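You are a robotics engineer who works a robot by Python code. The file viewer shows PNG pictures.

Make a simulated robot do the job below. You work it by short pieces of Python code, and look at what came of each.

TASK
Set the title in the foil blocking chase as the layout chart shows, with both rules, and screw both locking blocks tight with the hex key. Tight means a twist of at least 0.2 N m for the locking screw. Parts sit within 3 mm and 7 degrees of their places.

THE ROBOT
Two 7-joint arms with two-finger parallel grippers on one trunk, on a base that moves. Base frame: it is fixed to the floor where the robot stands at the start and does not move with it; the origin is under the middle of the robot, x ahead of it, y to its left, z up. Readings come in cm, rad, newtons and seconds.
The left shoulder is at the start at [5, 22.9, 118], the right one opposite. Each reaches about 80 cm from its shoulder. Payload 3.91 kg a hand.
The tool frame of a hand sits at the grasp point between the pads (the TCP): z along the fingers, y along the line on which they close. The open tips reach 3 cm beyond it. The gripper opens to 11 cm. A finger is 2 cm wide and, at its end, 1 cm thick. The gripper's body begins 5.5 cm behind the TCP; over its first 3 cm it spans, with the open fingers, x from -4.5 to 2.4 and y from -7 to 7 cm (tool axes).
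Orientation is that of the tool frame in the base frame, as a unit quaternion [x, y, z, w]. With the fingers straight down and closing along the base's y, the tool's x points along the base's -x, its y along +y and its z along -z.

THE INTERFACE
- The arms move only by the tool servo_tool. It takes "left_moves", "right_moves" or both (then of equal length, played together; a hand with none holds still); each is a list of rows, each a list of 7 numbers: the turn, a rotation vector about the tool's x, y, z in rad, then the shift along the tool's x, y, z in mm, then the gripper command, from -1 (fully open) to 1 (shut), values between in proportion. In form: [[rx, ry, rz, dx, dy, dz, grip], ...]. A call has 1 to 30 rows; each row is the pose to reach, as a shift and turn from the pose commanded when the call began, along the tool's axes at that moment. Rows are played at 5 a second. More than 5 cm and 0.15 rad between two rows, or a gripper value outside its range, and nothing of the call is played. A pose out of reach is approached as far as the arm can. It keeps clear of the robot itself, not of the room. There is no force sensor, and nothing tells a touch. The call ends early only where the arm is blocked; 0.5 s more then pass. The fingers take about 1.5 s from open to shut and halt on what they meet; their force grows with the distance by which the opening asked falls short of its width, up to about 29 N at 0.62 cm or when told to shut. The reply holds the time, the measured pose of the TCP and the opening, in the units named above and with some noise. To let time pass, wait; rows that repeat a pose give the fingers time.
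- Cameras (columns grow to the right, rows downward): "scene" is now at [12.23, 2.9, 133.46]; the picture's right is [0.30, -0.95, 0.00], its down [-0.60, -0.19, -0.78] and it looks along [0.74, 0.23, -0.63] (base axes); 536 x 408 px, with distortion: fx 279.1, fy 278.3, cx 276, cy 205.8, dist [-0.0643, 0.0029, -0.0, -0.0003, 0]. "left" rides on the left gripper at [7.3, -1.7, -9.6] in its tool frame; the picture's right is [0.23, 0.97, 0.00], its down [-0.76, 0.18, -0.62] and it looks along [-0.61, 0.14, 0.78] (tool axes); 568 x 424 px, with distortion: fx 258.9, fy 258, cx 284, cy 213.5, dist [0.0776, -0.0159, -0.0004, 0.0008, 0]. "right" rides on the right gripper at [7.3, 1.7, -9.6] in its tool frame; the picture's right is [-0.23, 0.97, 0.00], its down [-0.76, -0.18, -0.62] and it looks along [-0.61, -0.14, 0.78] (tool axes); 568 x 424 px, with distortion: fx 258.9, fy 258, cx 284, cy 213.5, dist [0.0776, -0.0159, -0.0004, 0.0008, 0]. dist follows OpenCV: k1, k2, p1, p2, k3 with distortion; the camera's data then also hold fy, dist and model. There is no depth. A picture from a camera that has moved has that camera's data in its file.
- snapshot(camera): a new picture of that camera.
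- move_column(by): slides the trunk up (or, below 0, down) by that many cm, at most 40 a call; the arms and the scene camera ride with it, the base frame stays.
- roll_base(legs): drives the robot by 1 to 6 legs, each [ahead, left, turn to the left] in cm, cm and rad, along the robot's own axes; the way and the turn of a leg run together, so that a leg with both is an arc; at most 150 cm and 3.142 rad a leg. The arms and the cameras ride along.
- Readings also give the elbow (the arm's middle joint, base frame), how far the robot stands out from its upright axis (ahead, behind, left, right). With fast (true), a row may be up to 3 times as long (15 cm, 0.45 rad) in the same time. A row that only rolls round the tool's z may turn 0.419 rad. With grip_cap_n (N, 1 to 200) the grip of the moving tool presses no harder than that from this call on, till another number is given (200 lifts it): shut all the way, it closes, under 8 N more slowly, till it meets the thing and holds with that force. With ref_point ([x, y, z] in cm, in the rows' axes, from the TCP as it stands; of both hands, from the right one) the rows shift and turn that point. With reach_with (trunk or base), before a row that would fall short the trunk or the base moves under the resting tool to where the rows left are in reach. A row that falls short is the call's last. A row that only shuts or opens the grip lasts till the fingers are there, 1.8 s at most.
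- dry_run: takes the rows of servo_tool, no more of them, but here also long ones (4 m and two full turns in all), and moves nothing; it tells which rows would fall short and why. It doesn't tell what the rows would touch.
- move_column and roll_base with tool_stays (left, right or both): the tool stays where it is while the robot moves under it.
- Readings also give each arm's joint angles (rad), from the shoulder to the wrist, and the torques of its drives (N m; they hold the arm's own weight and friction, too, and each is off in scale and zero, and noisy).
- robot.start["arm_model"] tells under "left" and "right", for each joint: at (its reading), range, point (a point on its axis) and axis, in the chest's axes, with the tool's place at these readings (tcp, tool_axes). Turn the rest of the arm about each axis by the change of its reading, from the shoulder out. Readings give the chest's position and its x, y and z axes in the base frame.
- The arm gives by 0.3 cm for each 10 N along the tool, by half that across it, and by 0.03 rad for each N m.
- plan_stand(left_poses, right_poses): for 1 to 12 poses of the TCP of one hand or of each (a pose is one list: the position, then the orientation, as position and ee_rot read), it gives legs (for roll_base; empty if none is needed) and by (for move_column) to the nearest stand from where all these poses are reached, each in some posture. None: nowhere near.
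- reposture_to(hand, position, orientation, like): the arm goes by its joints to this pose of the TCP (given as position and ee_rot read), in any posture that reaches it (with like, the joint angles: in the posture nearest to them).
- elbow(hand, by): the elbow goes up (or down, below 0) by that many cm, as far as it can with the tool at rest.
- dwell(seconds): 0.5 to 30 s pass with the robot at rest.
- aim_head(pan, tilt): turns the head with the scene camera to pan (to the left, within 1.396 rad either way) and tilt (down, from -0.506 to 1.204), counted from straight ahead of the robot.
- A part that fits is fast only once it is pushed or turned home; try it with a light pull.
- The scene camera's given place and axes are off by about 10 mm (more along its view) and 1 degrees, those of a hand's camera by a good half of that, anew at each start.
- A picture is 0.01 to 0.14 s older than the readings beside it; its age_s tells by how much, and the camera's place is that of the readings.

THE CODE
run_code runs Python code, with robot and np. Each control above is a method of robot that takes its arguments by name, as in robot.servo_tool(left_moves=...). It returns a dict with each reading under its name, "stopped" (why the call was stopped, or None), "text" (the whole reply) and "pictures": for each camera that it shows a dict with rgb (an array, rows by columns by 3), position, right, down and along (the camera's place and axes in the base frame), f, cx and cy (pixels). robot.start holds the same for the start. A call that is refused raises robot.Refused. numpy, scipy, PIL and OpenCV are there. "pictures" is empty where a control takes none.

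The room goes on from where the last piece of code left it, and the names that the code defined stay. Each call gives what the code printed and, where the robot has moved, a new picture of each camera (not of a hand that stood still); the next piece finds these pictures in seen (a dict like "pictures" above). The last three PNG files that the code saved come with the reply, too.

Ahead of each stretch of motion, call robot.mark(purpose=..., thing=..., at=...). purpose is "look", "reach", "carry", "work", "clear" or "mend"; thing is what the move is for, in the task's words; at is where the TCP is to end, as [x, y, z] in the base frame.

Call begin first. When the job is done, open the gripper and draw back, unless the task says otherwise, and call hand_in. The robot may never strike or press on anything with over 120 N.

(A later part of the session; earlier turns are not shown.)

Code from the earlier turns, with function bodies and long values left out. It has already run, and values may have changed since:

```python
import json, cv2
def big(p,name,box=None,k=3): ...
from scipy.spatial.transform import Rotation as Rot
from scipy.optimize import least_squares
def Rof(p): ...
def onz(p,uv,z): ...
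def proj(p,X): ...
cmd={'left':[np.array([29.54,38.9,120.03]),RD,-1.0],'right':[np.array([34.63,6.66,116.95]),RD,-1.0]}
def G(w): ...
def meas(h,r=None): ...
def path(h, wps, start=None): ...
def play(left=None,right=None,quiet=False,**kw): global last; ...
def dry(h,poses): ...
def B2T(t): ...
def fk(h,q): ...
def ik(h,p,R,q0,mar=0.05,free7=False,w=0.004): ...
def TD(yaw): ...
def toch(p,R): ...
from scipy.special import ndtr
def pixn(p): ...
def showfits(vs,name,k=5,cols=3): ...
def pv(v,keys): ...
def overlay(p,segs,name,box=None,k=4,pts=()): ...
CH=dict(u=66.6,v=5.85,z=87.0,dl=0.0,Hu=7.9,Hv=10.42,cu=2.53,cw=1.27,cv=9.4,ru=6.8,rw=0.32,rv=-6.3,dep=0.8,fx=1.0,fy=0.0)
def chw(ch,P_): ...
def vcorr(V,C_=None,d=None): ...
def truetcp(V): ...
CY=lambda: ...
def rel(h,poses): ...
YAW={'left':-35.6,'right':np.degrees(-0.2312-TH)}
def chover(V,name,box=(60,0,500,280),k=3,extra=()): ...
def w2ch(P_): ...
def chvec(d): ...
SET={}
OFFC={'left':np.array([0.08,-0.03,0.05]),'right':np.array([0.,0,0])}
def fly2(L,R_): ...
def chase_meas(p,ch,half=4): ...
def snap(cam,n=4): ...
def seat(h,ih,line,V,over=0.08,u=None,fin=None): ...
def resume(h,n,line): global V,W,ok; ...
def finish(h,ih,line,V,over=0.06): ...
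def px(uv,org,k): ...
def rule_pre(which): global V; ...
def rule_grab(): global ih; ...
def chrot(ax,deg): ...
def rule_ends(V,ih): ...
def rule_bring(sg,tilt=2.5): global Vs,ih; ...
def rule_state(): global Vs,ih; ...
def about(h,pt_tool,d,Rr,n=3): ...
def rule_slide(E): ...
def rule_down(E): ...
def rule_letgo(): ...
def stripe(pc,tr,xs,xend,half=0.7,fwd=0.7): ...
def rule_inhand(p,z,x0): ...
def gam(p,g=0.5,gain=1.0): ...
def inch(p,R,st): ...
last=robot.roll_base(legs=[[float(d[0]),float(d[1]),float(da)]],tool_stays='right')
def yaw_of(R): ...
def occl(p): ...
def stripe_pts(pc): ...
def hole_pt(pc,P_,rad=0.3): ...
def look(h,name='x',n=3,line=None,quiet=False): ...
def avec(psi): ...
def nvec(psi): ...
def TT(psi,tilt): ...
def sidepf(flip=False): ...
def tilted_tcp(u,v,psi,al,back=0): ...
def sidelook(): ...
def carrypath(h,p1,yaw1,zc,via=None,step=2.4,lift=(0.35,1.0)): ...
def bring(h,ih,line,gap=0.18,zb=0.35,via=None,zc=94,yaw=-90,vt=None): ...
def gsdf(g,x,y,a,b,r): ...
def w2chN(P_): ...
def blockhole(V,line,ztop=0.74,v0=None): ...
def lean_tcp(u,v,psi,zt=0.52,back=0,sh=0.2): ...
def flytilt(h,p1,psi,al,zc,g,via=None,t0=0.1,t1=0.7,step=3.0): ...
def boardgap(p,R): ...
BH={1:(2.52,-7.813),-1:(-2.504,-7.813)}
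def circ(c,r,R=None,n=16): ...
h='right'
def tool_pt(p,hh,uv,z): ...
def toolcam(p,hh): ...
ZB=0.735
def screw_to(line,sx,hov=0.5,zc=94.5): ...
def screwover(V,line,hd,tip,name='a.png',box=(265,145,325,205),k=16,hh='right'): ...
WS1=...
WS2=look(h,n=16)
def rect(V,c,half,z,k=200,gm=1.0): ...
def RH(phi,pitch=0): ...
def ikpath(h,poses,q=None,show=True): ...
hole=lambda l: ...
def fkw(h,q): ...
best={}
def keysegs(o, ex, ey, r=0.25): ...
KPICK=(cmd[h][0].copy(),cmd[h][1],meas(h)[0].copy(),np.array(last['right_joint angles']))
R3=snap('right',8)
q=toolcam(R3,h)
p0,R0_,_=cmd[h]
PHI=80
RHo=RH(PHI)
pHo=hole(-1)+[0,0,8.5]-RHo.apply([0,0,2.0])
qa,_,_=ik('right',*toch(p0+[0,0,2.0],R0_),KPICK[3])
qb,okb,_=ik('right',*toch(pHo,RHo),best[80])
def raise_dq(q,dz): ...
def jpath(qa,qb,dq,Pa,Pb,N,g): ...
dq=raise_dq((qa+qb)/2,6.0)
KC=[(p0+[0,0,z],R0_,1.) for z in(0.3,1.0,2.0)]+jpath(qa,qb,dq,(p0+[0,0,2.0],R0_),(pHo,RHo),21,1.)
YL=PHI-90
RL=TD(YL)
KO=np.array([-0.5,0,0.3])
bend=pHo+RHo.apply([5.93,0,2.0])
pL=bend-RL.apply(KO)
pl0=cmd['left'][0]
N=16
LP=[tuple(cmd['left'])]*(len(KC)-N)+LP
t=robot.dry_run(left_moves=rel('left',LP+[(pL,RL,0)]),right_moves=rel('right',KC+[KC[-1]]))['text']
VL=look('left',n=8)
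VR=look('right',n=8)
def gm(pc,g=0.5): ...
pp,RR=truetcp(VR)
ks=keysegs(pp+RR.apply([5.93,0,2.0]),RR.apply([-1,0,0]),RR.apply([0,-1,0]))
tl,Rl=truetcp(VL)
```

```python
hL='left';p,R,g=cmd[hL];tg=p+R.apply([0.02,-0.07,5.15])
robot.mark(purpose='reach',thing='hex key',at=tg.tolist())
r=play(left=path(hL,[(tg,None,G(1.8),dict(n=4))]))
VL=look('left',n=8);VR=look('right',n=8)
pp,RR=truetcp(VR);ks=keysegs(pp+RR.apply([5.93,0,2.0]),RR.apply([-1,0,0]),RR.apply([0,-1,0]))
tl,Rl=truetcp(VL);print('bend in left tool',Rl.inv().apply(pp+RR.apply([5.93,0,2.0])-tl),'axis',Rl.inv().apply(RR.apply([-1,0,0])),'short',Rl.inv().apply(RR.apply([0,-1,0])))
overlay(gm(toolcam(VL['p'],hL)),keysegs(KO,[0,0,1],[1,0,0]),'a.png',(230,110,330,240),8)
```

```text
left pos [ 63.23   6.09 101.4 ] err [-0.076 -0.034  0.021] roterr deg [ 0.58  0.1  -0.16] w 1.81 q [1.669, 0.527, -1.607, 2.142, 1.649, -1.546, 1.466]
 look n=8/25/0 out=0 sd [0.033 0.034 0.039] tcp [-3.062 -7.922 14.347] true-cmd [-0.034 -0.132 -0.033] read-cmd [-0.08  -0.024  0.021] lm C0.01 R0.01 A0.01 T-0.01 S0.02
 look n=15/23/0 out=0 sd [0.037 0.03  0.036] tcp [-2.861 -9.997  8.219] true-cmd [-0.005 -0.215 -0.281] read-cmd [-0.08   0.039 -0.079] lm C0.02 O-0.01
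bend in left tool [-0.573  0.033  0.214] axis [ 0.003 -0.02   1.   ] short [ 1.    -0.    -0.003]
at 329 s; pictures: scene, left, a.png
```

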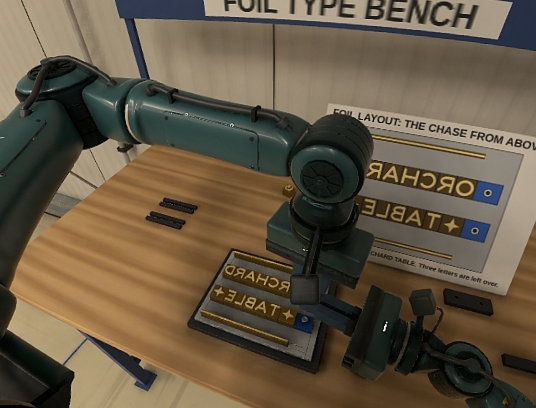

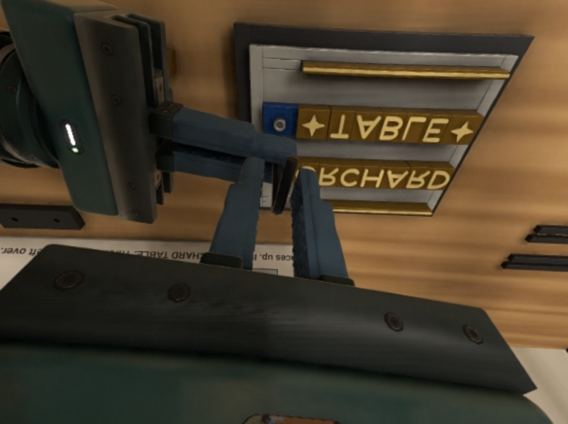

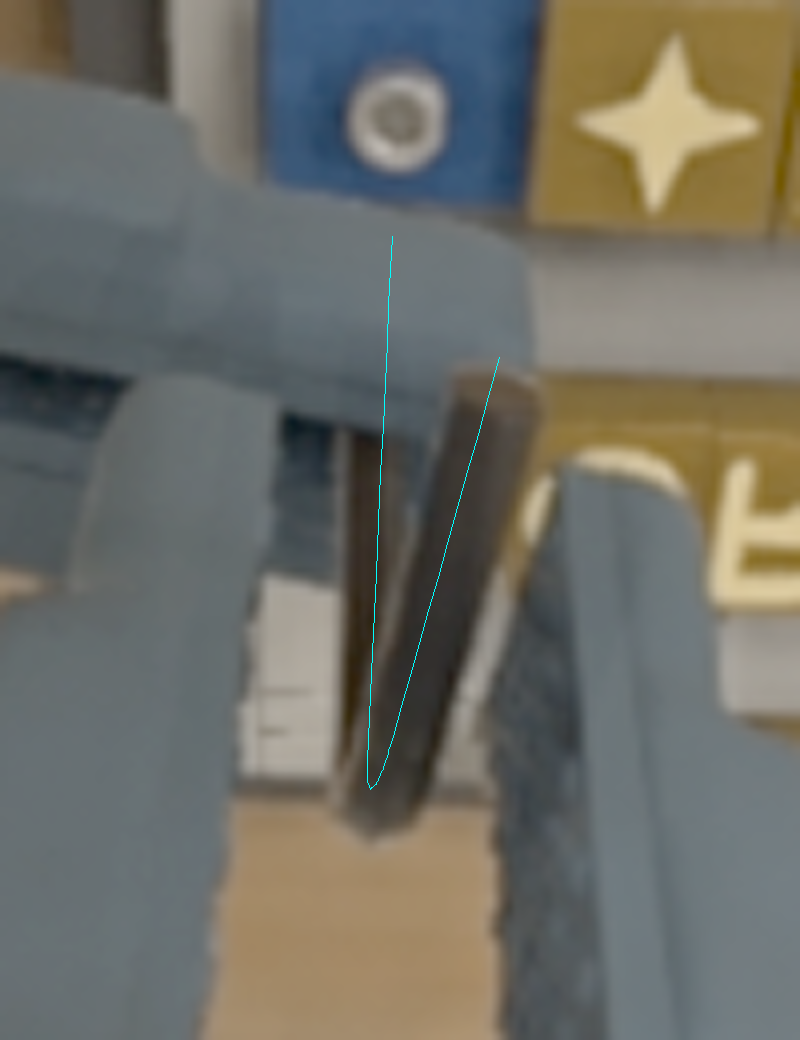

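```python
r=play(left=path(hL,[(None,None,1.0,dict(n=1))]))
assert 0.25<last['left_gripper_width']<0.6
HO={k:(cmd[k][0].copy(),cmd[k][1]) for k in cmd}
p,R,g=cmd['right'];pO=p+R.apply([0,0,-5.5])
robot.mark(purpose='clear',thing='hex key',at=pO.tolist())
r=play(right=path('right',[(None,None,G(2.5),dict(n=1)),(pO,None,G(6.5),dict(n=4))]))
VL=look('left',n=12);VR=look('right',n=12)
tl,Rl=truetcp(VL);KO=np.array([-0.58,0,0.22]);ks=keysegs(tl+Rl.apply(KO),Rl.apply([0,0,1]),Rl.apply([1,0,0]))
overlay(gm(vcorr(VL)),ks,'a.png',(245,105,315,185),12);overlay(gm(vcorr(VR)),ks,'b.png',(190,30,400,270),4)
```

```text
left pos [ 63.2    6.09 101.41] err [-0.106 -0.034  0.031] roterr deg [ 0.46  0.1  -0.16] w 0.46 q [1.669, 0.527, -1.606, 2.143, 1.651, -1.546, 1.466]
right pos [63.37 -1.25 95.25] err [-0.105  0.072 -0.249] roterr deg [-0.01 -0.34  0.06] w 6.55 q [0.241, 0.764, -0.873, 2.075, -0.953, 0.468, -1.527]
 look n=13/27/0 out=0 sd [0.032 0.039 0.038] tcp [-3.052 -7.929 14.324] true-cmd [-0.024 -0.139 -0.056] read-cmd [-0.088 -0.013  0.011] lm C0.02 R0.02 O-0.03 A0.01 T-0.01 S0.02
 look n=20/22/0 out=0 sd [0.032 0.031 0.035] tcp [ -3.855 -15.499   8.107] true-cmd [-0.029 -0.304 -0.393] read-cmd [-0.095  0.085 -0.249] lm R0.01 O-0.03 S0.01
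at 332 s; pictures: scene, right, left, a.png, b.png
```

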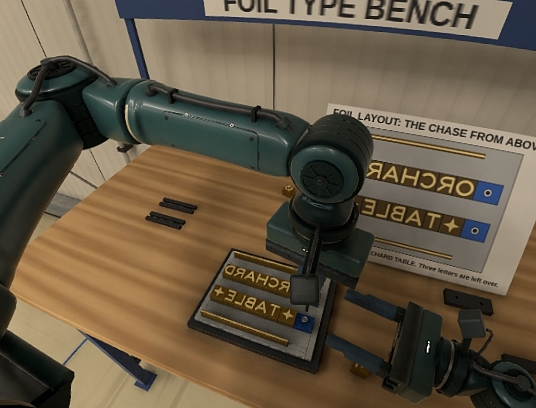

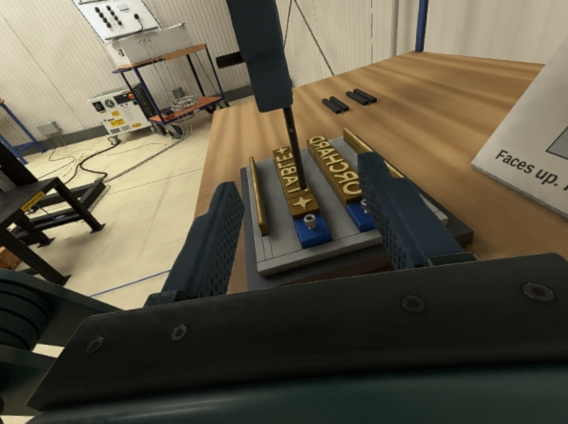

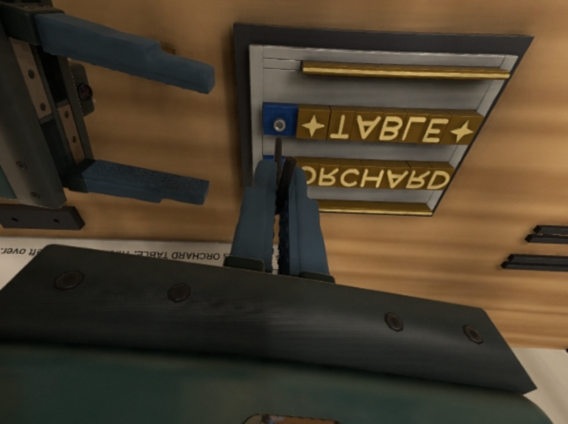

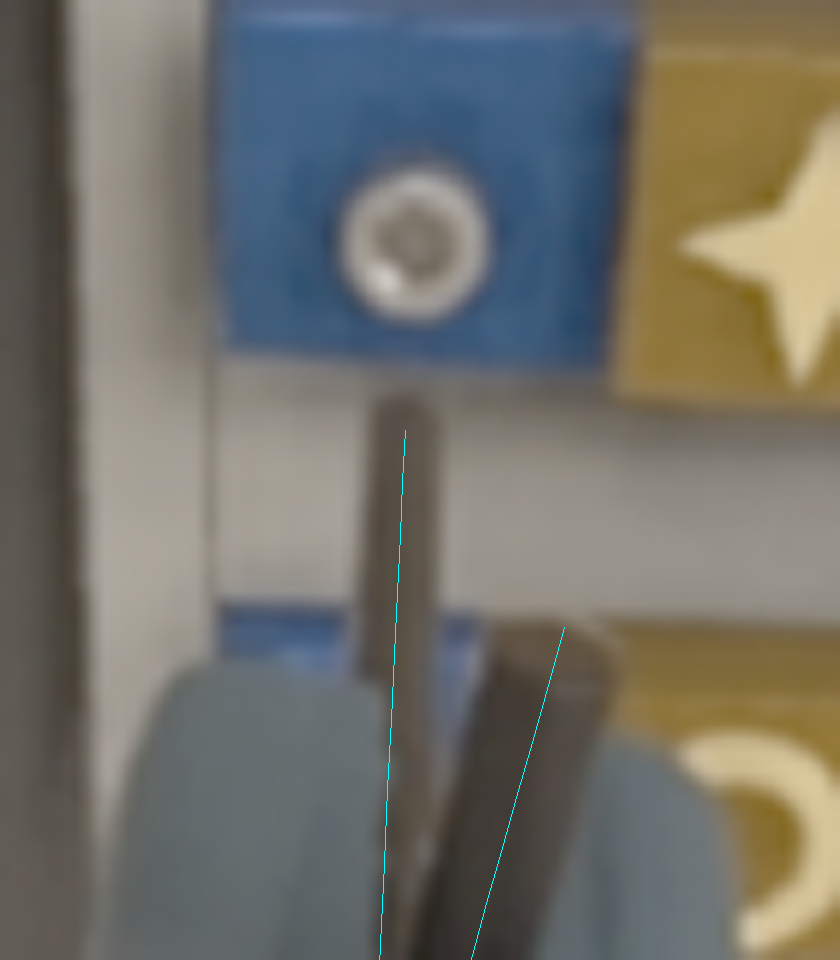

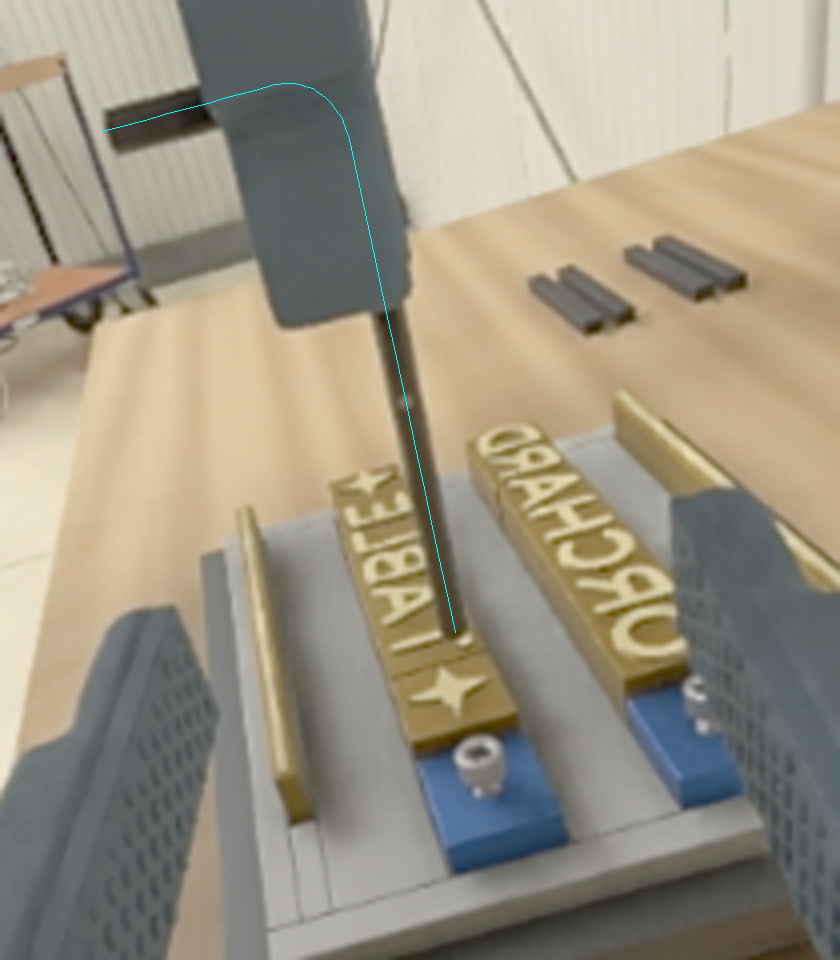

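```python
def hexsd(x,y,ang,af):
    return np.max([np.abs(x*np.cos(np.radians(ang+30+60*k))+y*np.sin(np.radians(ang+30+60*k))) for k in range(3)],0)-af/2
def soft(s,sig=0.62):
    gy,gx=np.gradient(s);return ndtr(-s/np.maximum(np.hypot(gx,gy),0.045)/sig)
def scene_fit(V,v,free,key=True,m=13,sig=0.62,line=-1):
    # v: a,b,zt (head top), ang ; ka,kb,kz (key tip), kang ; kax (key axis up, chase frame)
    pc=vcorr(V);v=dict(v);c=proj(pc,chw(CH,[v['a'],v['b'],v['zt']-0.15]));x0,y0=(c-m).round().astype(int);n=2*m+1
    I=pc['rgb'][y0:y0+n,x0:x0+n].astype(float);N=pixn(pc)[y0:y0+n,x0:x0+n];M=np.array([chvec(e) for e in np.eye(3)])
    D_=np.dstack([N,np.ones((n,n))])@Rof(pc).T@M.T;o=w2chN(pc['position']);at=lambda z:o[:2]+D_[...,:2]*((z-o[2])/D_[...,2])[...,None]
    def cyl(c0,z0,c1,z1,r):
        A_=at(z0)-c0;B_=at(z1)-c1;e=B_-A_;t=np.clip(-(A_*e).sum(-1)/((e*e).sum(-1)+1e-12),0,1);return np.linalg.norm(A_+e*t[...,None],axis=-1)-r
    Pb=at(ZB);Pt=at(1.41);edge=SET[line][-2][1]+SET[line][-2][2]/-2
    blk=(np.abs(Pb[...,0]-BH[line][0])<1.12)&(np.abs(Pb[...,1]-BH[line][1])<1.35)&(Pt[...,1]<edge-0.12)&(Pb[...,1]<edge-0.12)
    yy,xx=np.mgrid[0:n,0:n]/m-1.;lin=np.dstack([np.ones((n,n)),xx,yy]);quad=np.dstack([lin,xx*xx,yy*yy,xx*yy])
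    c0=np.array([v['a'],v['b']]);near=cyl(c0,ZB,c0,v['zt'],0.5)
    mk=(blk&(near<0.45))|(near<-0.05)
    if 'mask' in v: mk&=v['mask'][y0:y0+n,x0:x0+n]
    def model(v):
        c=np.array([v['a'],v['b']]);T_=at(v['zt'])-c;tp=soft(np.linalg.norm(T_,axis=-1)-v.get('r',0.495),sig);so=soft(hexsd(T_[...,0],T_[...,1],v['ang'],v.get('af',0.53)),sig)
        hd=np.maximum(soft(cyl(c,v['zt']-.6,c,v['zt'],0.5),sig),tp);sh=np.maximum(soft(cyl(c,min(ZB,v['zt']-.6),c,v['zt'],0.3),sig),hd)
        k=0*tp
        if key:
            kc=np.array([v['ka'],v['kb']]);ax=v['kax'];z0=max(v['kz'],v['zt']);k=soft(cyl(kc+ax[:2]*(z0-v['kz']),z0,kc+ax[:2]*5,v['kz']+5,v.get('kr',0.265)),sig)
        L_=[quad*((1-sh)*(1-k))[...,None],((sh-hd)*(1-k))[...,None],lin*((hd-tp)*(1-k))[...,None],lin*((tp-so)*(1-k))[...,None],lin*(so*(1-k))[...,None],lin*k[...,None]]
        A_=np.dstack(L_)[mk];return A_@np.linalg.solve(A_.T@A_+0.02*np.eye(A_.shape[1]),A_.T@I[mk])
    sc=np.array([100 if k=='ang' else 1 for k in free]);x0_=np.array([v[k] for k in free],float)
    def f(x):
        w=dict(v);w.update(zip(free,x0_+(x-1)*sc));return (model(w)-I[mk]).ravel()
    so=least_squares(f,np.ones(len(free)),diff_step=3e-3,loss='soft_l1',f_scale=8,x_scale=.05,max_nfev=30);v.update(zip(free,x0_+(so.x-1)*sc))
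    v['rms']=float(np.sqrt(np.mean(so.fun**2)));Mi=I.copy()*0.5;Mi[mk]=model(v);v['img']=(255*(np.hstack([I,Mi]).clip(0,255)/255)**0.7).astype(np.uint8)
    return v
H0=dict(a=BH[-1][0],b=BH[-1][1],zt=1.83,ang=0.)
out=[]
for nm,Vx,ln in(('L',VL,-1),('R',VR,-1),('WS2',WS2,-1),('WS2',WS2,1),('WS1',WS1,1)):
    best_=None
    for a0 in(-15,5,25):
        v=scene_fit(Vx,dict(a=BH[ln][0],b=BH[ln][1],zt=1.83,ang=a0),('a','b','ang','af'[:0] or 'a')[:3],key=False,line=ln,m=17 if 'WS' in nm else 13)
        if best_ is None or v['rms']<best_['rms']: best_=v
    print(nm,ln,pv(best_,('a','b','zt','ang')));out.append(best_)
showfits(out,'a.png',9,cols=3)
```

```text
L -1 a=-2.531 b=-7.846 zt=1.830 ang=0.078 rms=5.913
R -1 a=-2.538 b=-7.935 zt=1.830 ang=61.085 rms=8.931
WS2 -1 a=-2.494 b=-7.825 zt=1.830 ang=-0.925 rms=11.395
WS2 1 a=2.500 b=-7.816 zt=1.830 ang=17.917 rms=10.588
WS1 1 a=2.512 b=-7.809 zt=1.830 ang=17.679 rms=8.015
at 332 s; pictures: a.png
```

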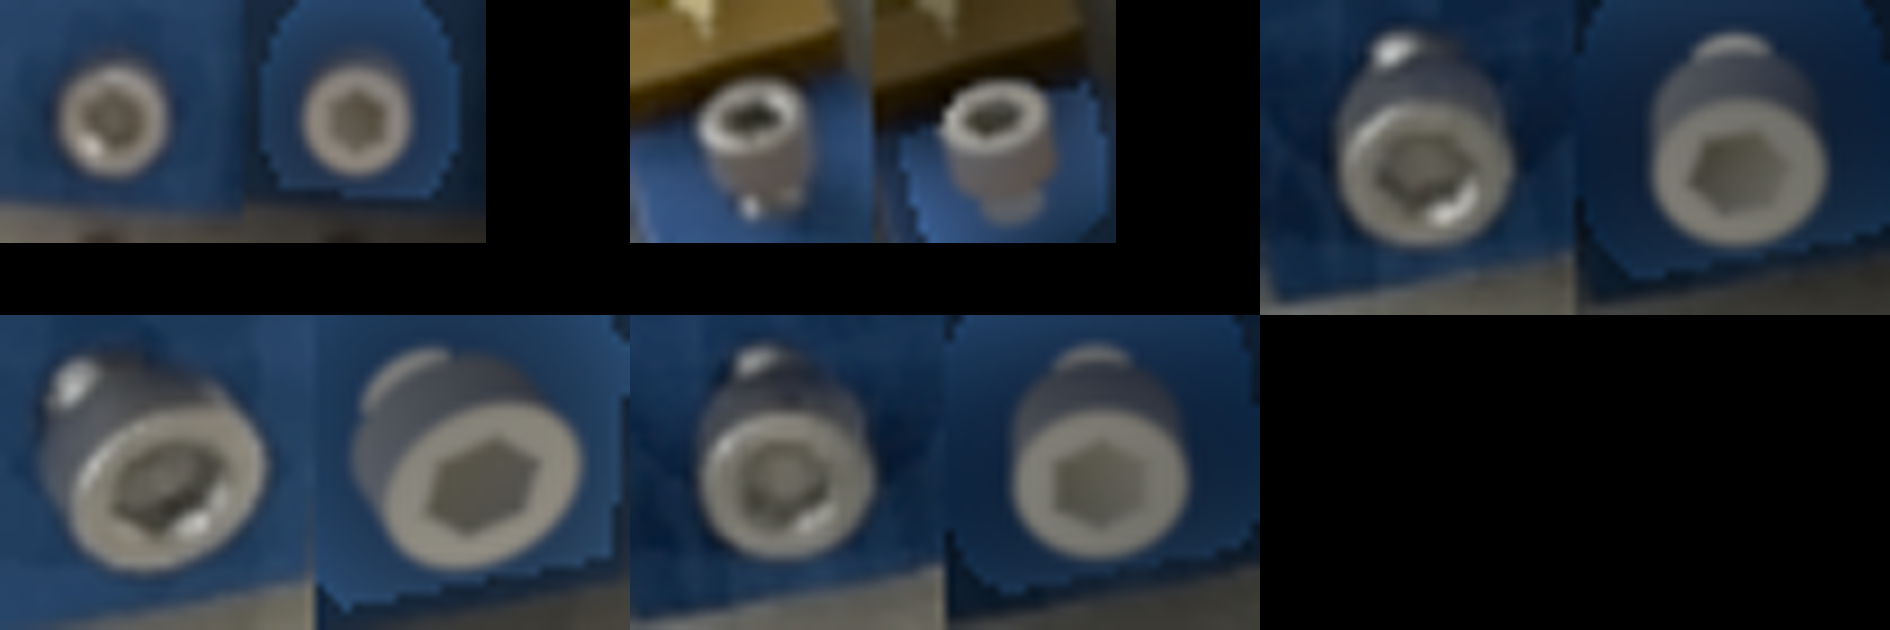

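```python
KT=np.array([-0.58,-0.005,9.52])
def tipc(V): tl,Rl=truetcp(V);return w2ch(tl+Rl.apply(KT))
def cmdtip(): return w2ch(cmd['left'][0]+cmd['left'][1].apply(KT))
def kpose(tip,yaw,g=1.0): R=TD(yaw+CY());return (chw(CH,tip)-R.apply(KT),R,g)
def kmove(tip,yaw=None,n=2,ease=True,**kw):
    t0=cmdtip();y0=YAW['left']-CY();yaw=y0 if yaw is None else yaw;P_=[]
    for i in range(1,n+1):
        s=i/n;s=s-(0.35*np.sin(2*np.pi*s)/(2*np.pi) if ease else 0);P_.append(kpose(t0*(1-s)+np.array(tip)*s,y0+(yaw-y0)*s))
    r=play(left=P_,quiet=True,**kw);YAW['left']=yaw+CY();return r
print(tipc(VL),cmdtip());dev=tipc(VL)-cmdtip()
HD={-1:np.array([-2.52,-7.84]),1:np.array([2.505,-7.815])}
robot.mark(purpose='work',thing='locking screw',at=kpose([*HD[-1],1.5],60)[0].tolist())
kmove(np.r_[HD[-1],2.2]-dev,60,n=12)
def klook(line,zt,ang,name='a.png',n=6):
    global VL,VR
    VL=look('left',n=n,quiet=True);VR=look('right',n=n,quiet=True);t=tipc(VL);ax=np.array([chvec(e) for e in np.eye(3)])@truetcp(VL)[1].apply([0,0,-1])
    k=dict(ka=t[0],kb=t[1],kz=t[2],kax=ax/ax[2])
    vl=scene_fit(VL,dict(a=HD[line][0],b=HD[line][1],zt=zt,ang=ang,**k),('a','b'),line=line)
    vr=scene_fit(VR,dict(a=HD[line][0],b=HD[line][1],zt=zt,ang=ang,**k),('a','zt','ka'),line=line)
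    print('tip',t,'cmd',cmdtip(),'| L head %.3f %.3f rms %.1f'%(vl['a'],vl['b'],vl['rms']),'err',(t[:2]-[vl['a'],vl['b']]).round(3),'| R head a %.3f zt %.3f key-head a %.3f rms %.1f'%(vr['a'],vr['zt'],vr['ka']-vr['a'],vr['rms']),'w',last['left_gripper_width'],'q7',last['left_joint angles'][6],'T7',last['left_joint torques'][6])
    showfits([vl,vr],name,14,cols=2);return t,vl,vr
t,vl,vr=klook(-1,1.82,0)
```

```text
[-2.448 -7.906  4.806] [-2.458 -7.897  4.86 ]
tip [-2.434 -7.903  2.257] cmd [-2.53  -7.831  2.254] | L head -2.530 -7.869 rms 4.4 err [ 0.096 -0.033] | R head a -2.463 zt 1.838 key-head a -0.161 rms 7.1 w 0.45 q7 2.691 T7 -0.01
at 334 s; pictures: scene, right, left, a.png
```

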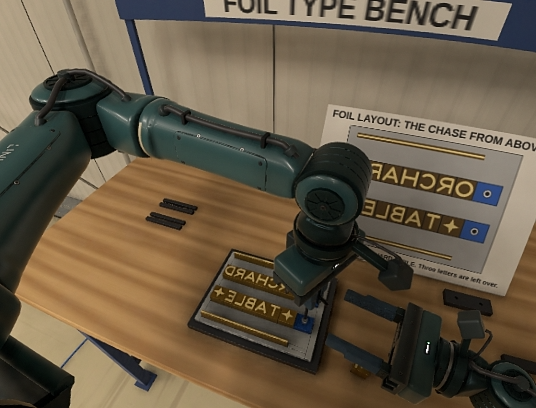

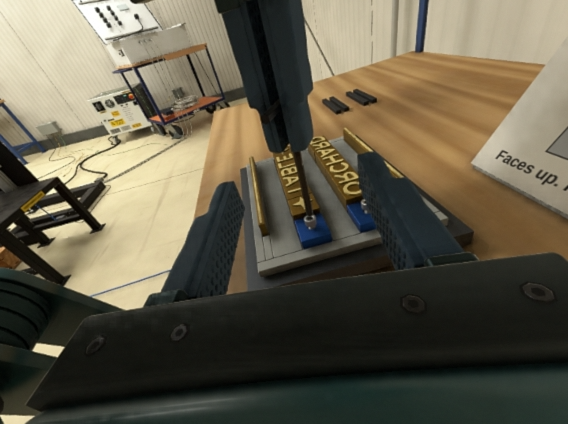

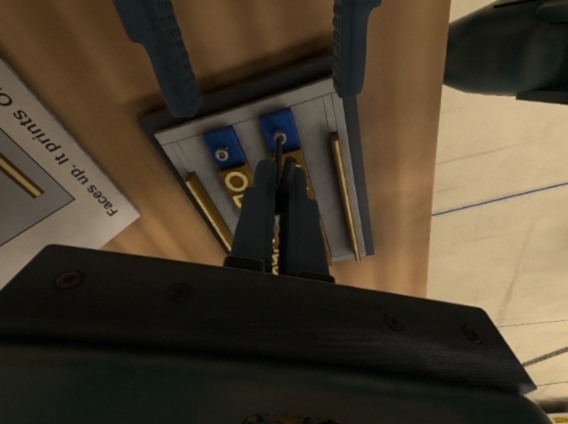

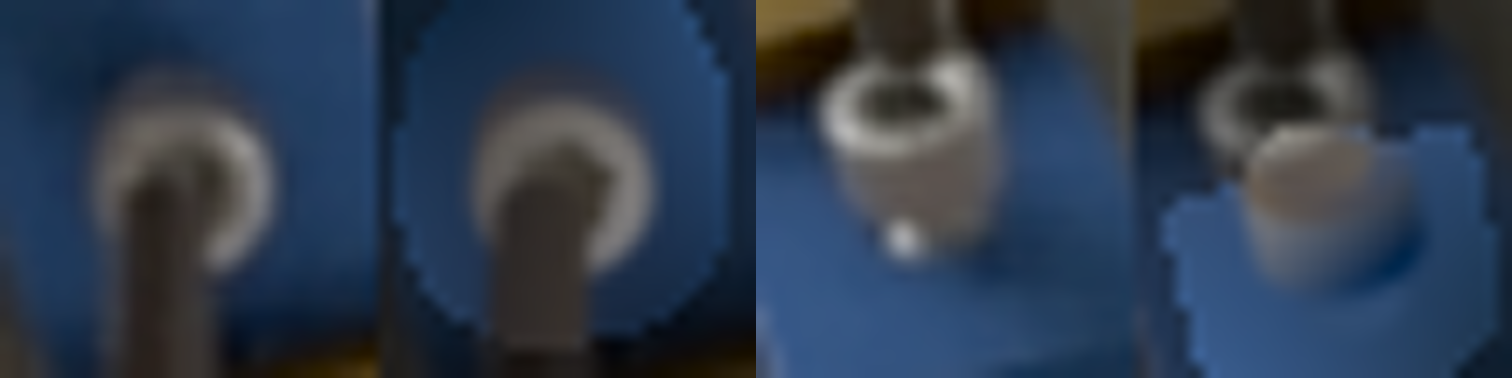

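```python
OFFC['right']=np.array([0.04,-0.69,-0.54])
VRref=look('right',n=12);chover(VRref,'b.png',(230,120,480,290),6)
def rlook(n=6,box=(255,232,385,280)):
    p=snap('right',n);pc=dict(vcorr(VRref));x0,y0,x1,y1=box
    a=cv2.cvtColor(VRref['p']['rgb'],cv2.COLOR_RGB2GRAY).astype(np.float32);b=cv2.cvtColor(p['rgb'],cv2.COLOR_RGB2GRAY).astype(np.float32)
    hp=lambda i:cv2.GaussianBlur(np.log(i+10),(0,0),0.8)-cv2.GaussianBlur(np.log(i+10),(0,0),3)
    a,b=hp(a),hp(b);Wm=np.eye(2,3,dtype=np.float32)
    try: _,Wm=cv2.findTransformECC(a[y0:y1,x0:x1],b[y0:y1,x0:x1],Wm,cv2.MOTION_TRANSLATION,(3,60,1e-5),None,1)
    except Exception as e: print('ecc fail')
    V=dict(VRref);V['p']=dict(VRref['p']);V['p']['rgb']=cv2.warpAffine(p['rgb'],Wm,p['rgb'].shape[1::-1],flags=cv2.INTER_CUBIC|cv2.WARP_INVERSE_MAP);V['shift']=Wm[:,2];return V
VR=rlook();print(VR['shift'])
vr=scene_fit(VR,dict(a=-2.52,b=-7.84,zt=1.8,ang=0,ka=t[0],kb=t[1],kz=t[2],kax=np.array([0,0,1.])),('a','zt','ka'));print(pv(vr,('a','zt','ka')));showfits([vr],'a.png',14)
```

```text
look n=25/24/0 out=1 sd [0.039 0.125 0.034] tcp [ -3.873 -14.676   8.114] true-cmd [-0.047  0.52  -0.386] read-cmd [-0.106  0.076 -0.229] lm 
[ 0.012 -0.001]
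a=-2.460 zt=1.849 ka=-2.618 rms=6.866
at 334 s; pictures: b.png, a.png
```

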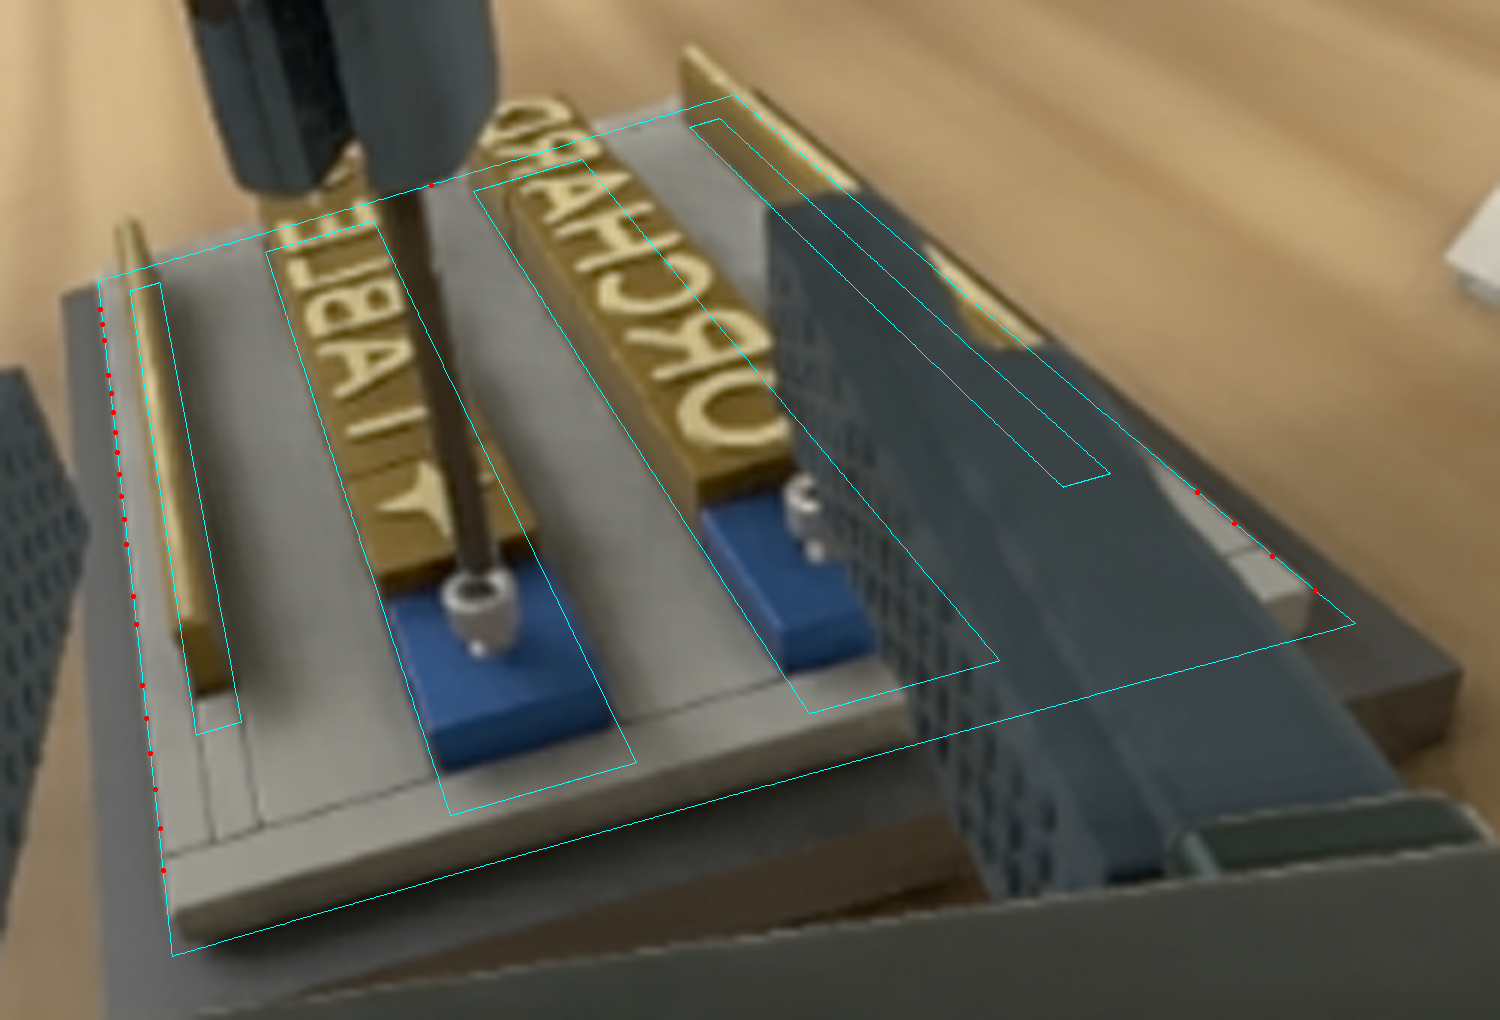

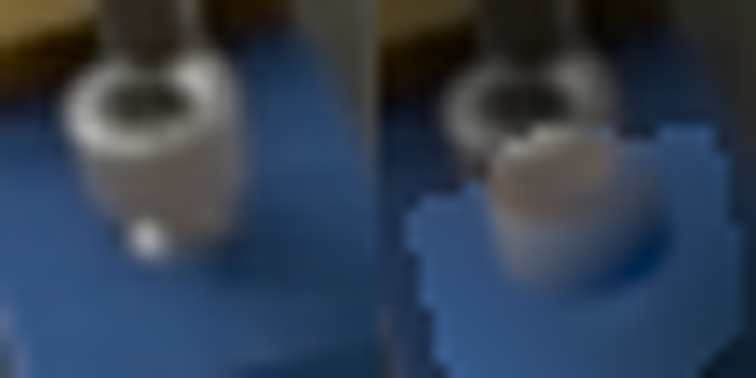

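```python
cn=px([173,908],[230,120],6);q=w2ch(onz(vcorr(VRref),cn,CH['z']));print(q)
VRref['d'][:3]+=chvec([0,-CH['Hv']-q[1],0]);print(w2ch(truetcp(VRref)[0]))
kb=[(chw(CH,[BH[-1][0]+s1*1.25,BH[-1][1]+s2*1.46,ZB]),chw(CH,[BH[-1][0]+s3*1.25,BH[-1][1]+s4*1.46,ZB])) for s1,s2,s3,s4 in((-1,-1,1,-1),(1,-1,1,1),(1,1,-1,1),(-1,1,-1,-1))]
chover(VRref,'b.png',(230,170,400,290),8,extra=kb)
VR=rlook();vr=scene_fit(VR,dict(a=-2.52,b=-7.84,zt=1.8,ang=0,ka=t[0],kb=t[1],kz=t[2],kax=np.array([0,0,1.])),('a','zt','ka'));print(pv(vr,('a','zt','ka')));showfits([vr],'a.png',14)
```

```text
[-7.736 -9.62   0.   ]
[ -3.873 -15.472   8.114]
a=-2.530 zt=1.773 ka=-2.434 rms=10.022
at 334 s; pictures: b.png, a.png
```

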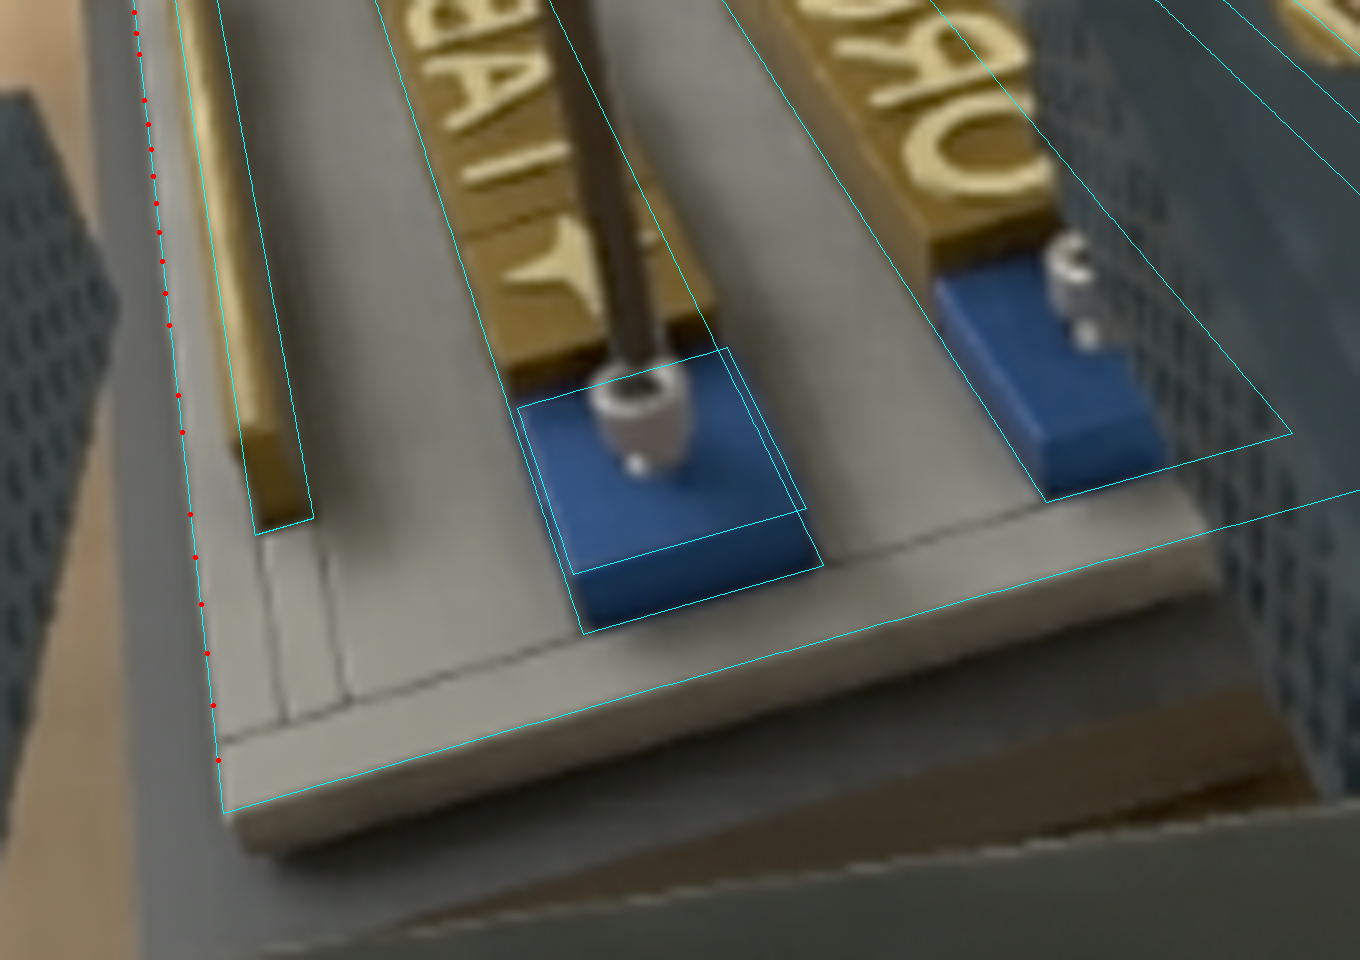

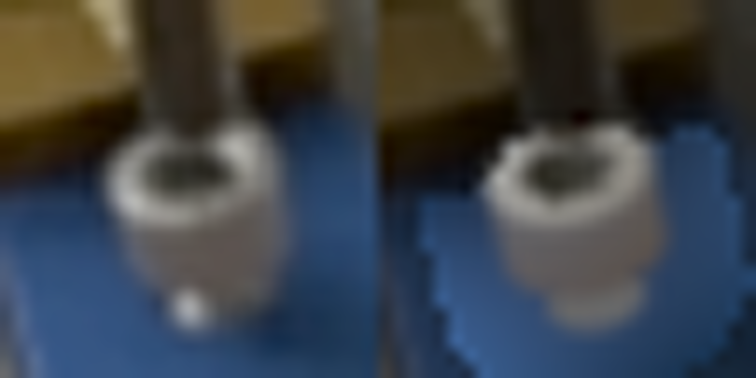

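```python
def klook(line,zt,ang,name='a.png',n=6,show=True,dzr=-0.05):
    global VL,VR
    VL=look('left',n=n,quiet=True);VR=rlook(n);t=tipc(VL);ax=np.array([chvec(e) for e in np.eye(3)])@truetcp(VL)[1].apply([0,0,-1])
    k=dict(ka=t[0],kb=t[1],kz=t[2],kax=ax/ax[2])
    vl=scene_fit(VL,dict(a=HD[line][0],b=HD[line][1],zt=zt,ang=ang,**k),('a','b'),line=line)
    k.update(ka=HD[line][0]+t[0]-vl['a'],kb=HD[line][1]+t[1]-vl['b'],kz=t[2]+dzr)
    vr=scene_fit(VR,dict(a=HD[line][0],b=HD[line][1],zt=zt+dzr,ang=ang,**k),('a','zt'),line=line)
    print('tip',t,'cmd',cmdtip(),'| L head %.3f %.3f rms %.1f'%(vl['a'],vl['b'],vl['rms']),'err',(t[:2]-[vl['a'],vl['b']]).round(3),'| R a %.3f zt %.3f rms %.1f'%(vr['a'],vr['zt']-dzr,vr['rms']),'w',last['left_gripper_width'],'q7',last['left_joint angles'][6],'T7',last['left_joint torques'][6])
    if show: showfits([vl,vr],name,14,cols=2)
    return t,vl,vr
kmove(cmdtip()+[-0.096,0.033,-0.3],n=2)
t,vl,vr=klook(-1,1.82,0)
```

```text
tip [-2.558 -7.961  1.967] cmd [-2.626 -7.798  1.954] | L head -2.542 -7.922 rms 4.7 err [-0.016 -0.039] | R a -2.516 zt 1.738 rms 8.5 w 0.45 q7 2.693 T7 0.04
at 335 s; pictures: scene, a.png
```

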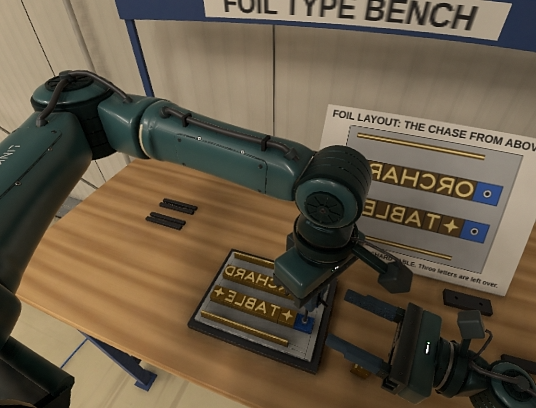

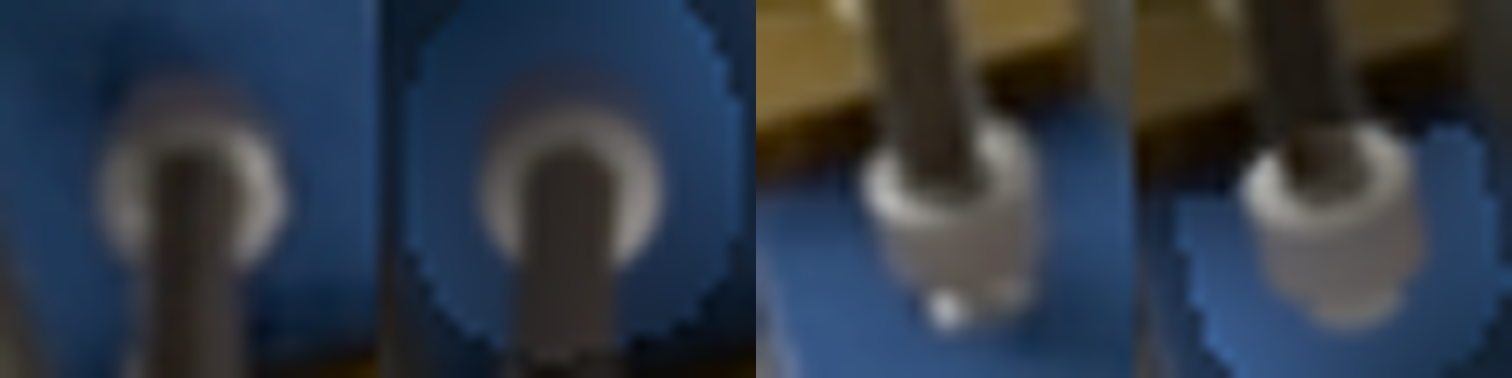

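```python
kmove(cmdtip()+[0.02,0.09,-0.35],n=2)
t,vl,vr=klook(-1,1.82,0)
big(gm(VR['p'],0.7),'b.png',(280,195,345,250),14)
```

```text
tip [-2.504 -7.821  1.643] cmd [-2.606 -7.708  1.604] | L head -2.535 -7.888 rms 4.3 err [0.03  0.066] | R a -2.520 zt 1.800 rms 8.2 w 0.45 q7 2.69 T7 -0.03
at 336 s; pictures: scene, left, a.png, b.png
```

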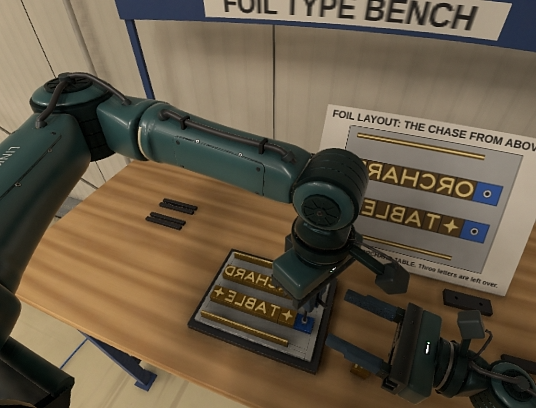

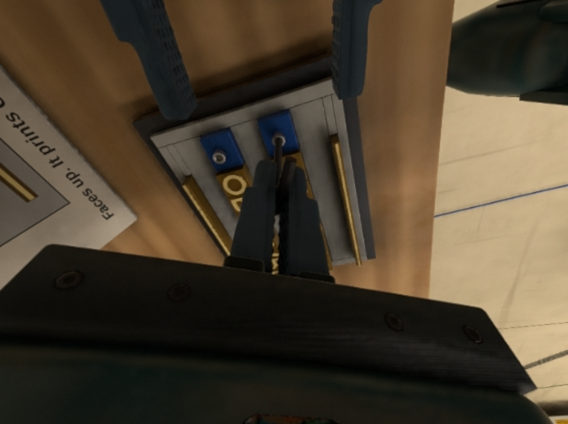

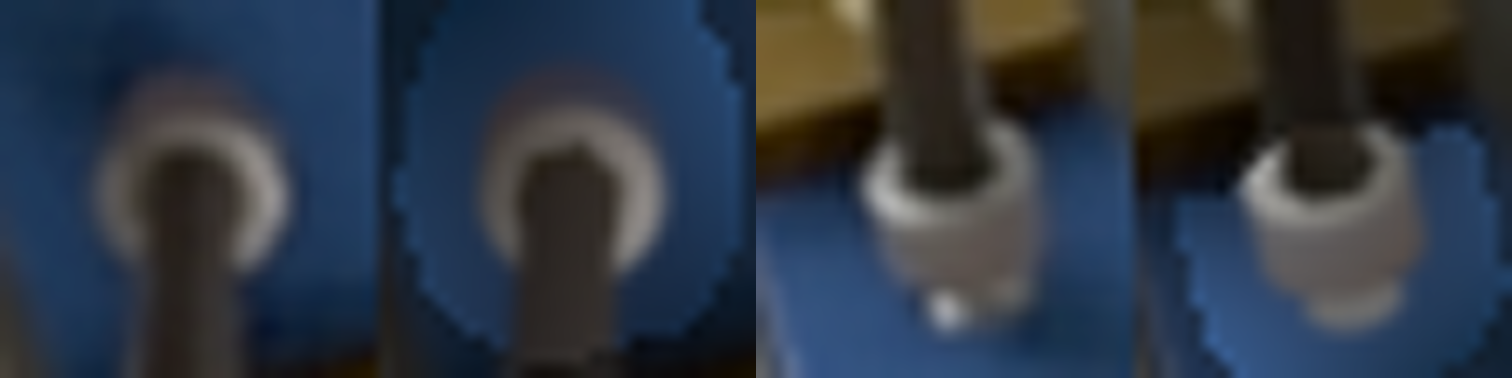

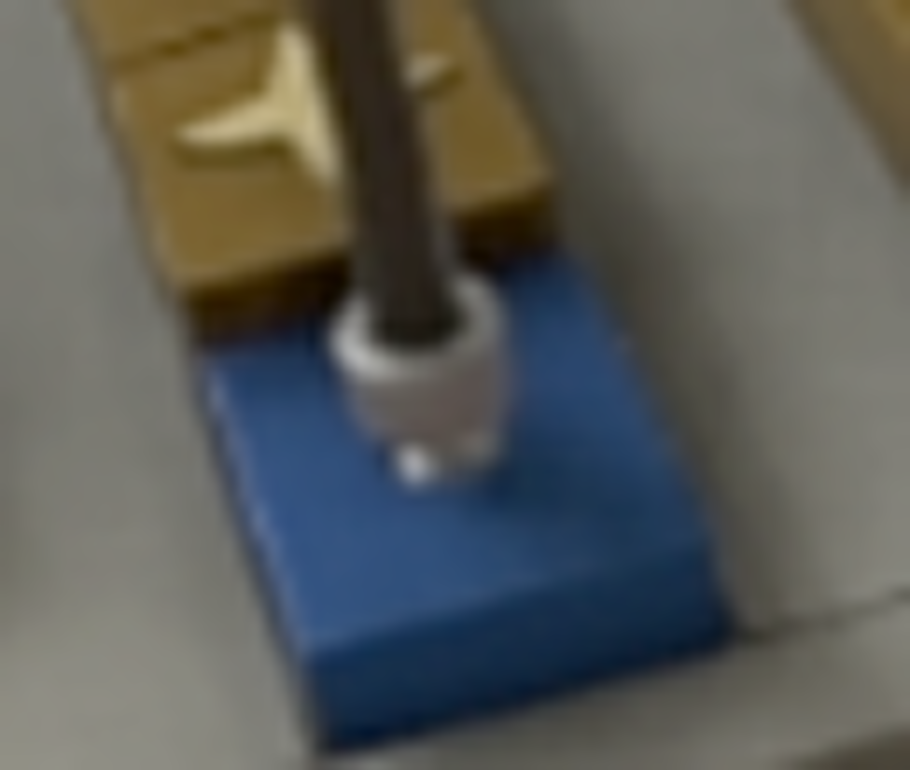

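```python
kmove(cmdtip()+[-0.02,-0.04,-0.28],n=2)
t,vl,vr=klook(-1,1.82,0)
print(last['left_joint torques'],meas('left')[0]-cmd['left'][0])
r=robot.snapshot('left');print(r.keys());print(r['text'])
```

```text
tip [-2.511 -7.863  1.479] cmd [-2.626 -7.748  1.324] | L head -2.516 -7.909 rms 4.8 err [0.006 0.045] | R a -2.514 zt 1.782 rms 8.0 w 0.45 q7 2.697 T7 0.04
[9.82, -0.89, 6.84, 0.72, 0.35, -0.05, 0.04] [-0.032 -0.045  0.227]
Traceback (most recent call last):
  File "code157", line 5, in <module>
    r=robot.snapshot('left');print(r.keys());print(r['text'])
TypeError: Robot.__getattr__.<locals>.call() takes 0 positional arguments but 1 was given
at 336 s; pictures: scene, a.png
```

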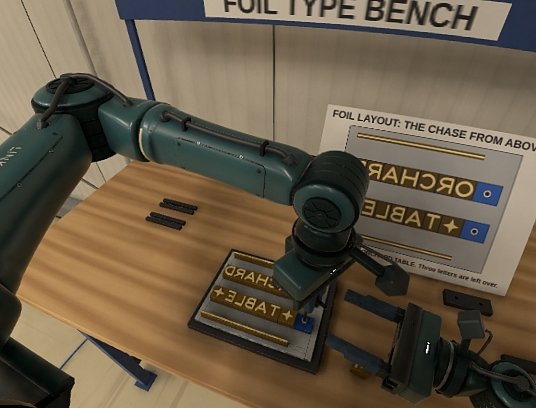

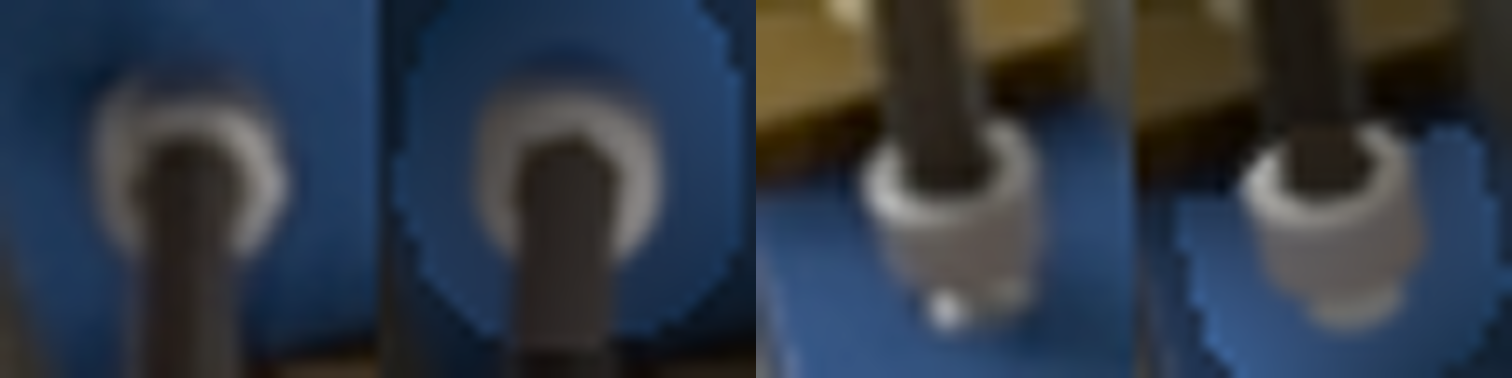

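```python
r=robot.snapshot(camera='left');print([k for k in r.keys()])
LOG=[]
def turn(line,deg,dz,zt,step=16.,name='a.png',show=True):
    n=max(2,int(np.ceil(abs(deg)/step*1.35)));fast=abs(deg)/n*1.35>8.2
    r=kmove(cmdtip()+[0,0,dz],YAW['left']-CY()-deg,n=n,**(dict(fast=True) if fast else {}))
    if r['stopped']: print('STOP')
    t,vl,vr=klook(line,zt,(YAW['left']-CY())%60,name=name,show=show);LOG.append((line,YAW['left'],t,cmdtip(),vr['zt'],last['left_joint torques'][6]));return t,vl,vr
t,vl,vr=turn(-1,120,-0.033,1.79,step=14)
```

```text
['stopped', 'text', 'taken', 'pictures']
tip [-2.492 -7.829  1.398] cmd [-2.626 -7.748  1.291] | L head -2.509 -7.824 rms 4.2 err [ 0.017 -0.005] | R a -2.521 zt 1.761 rms 7.8 w 0.45 q7 0.583 T7 -0.09
at 339 s; pictures: scene, left, a.png
```

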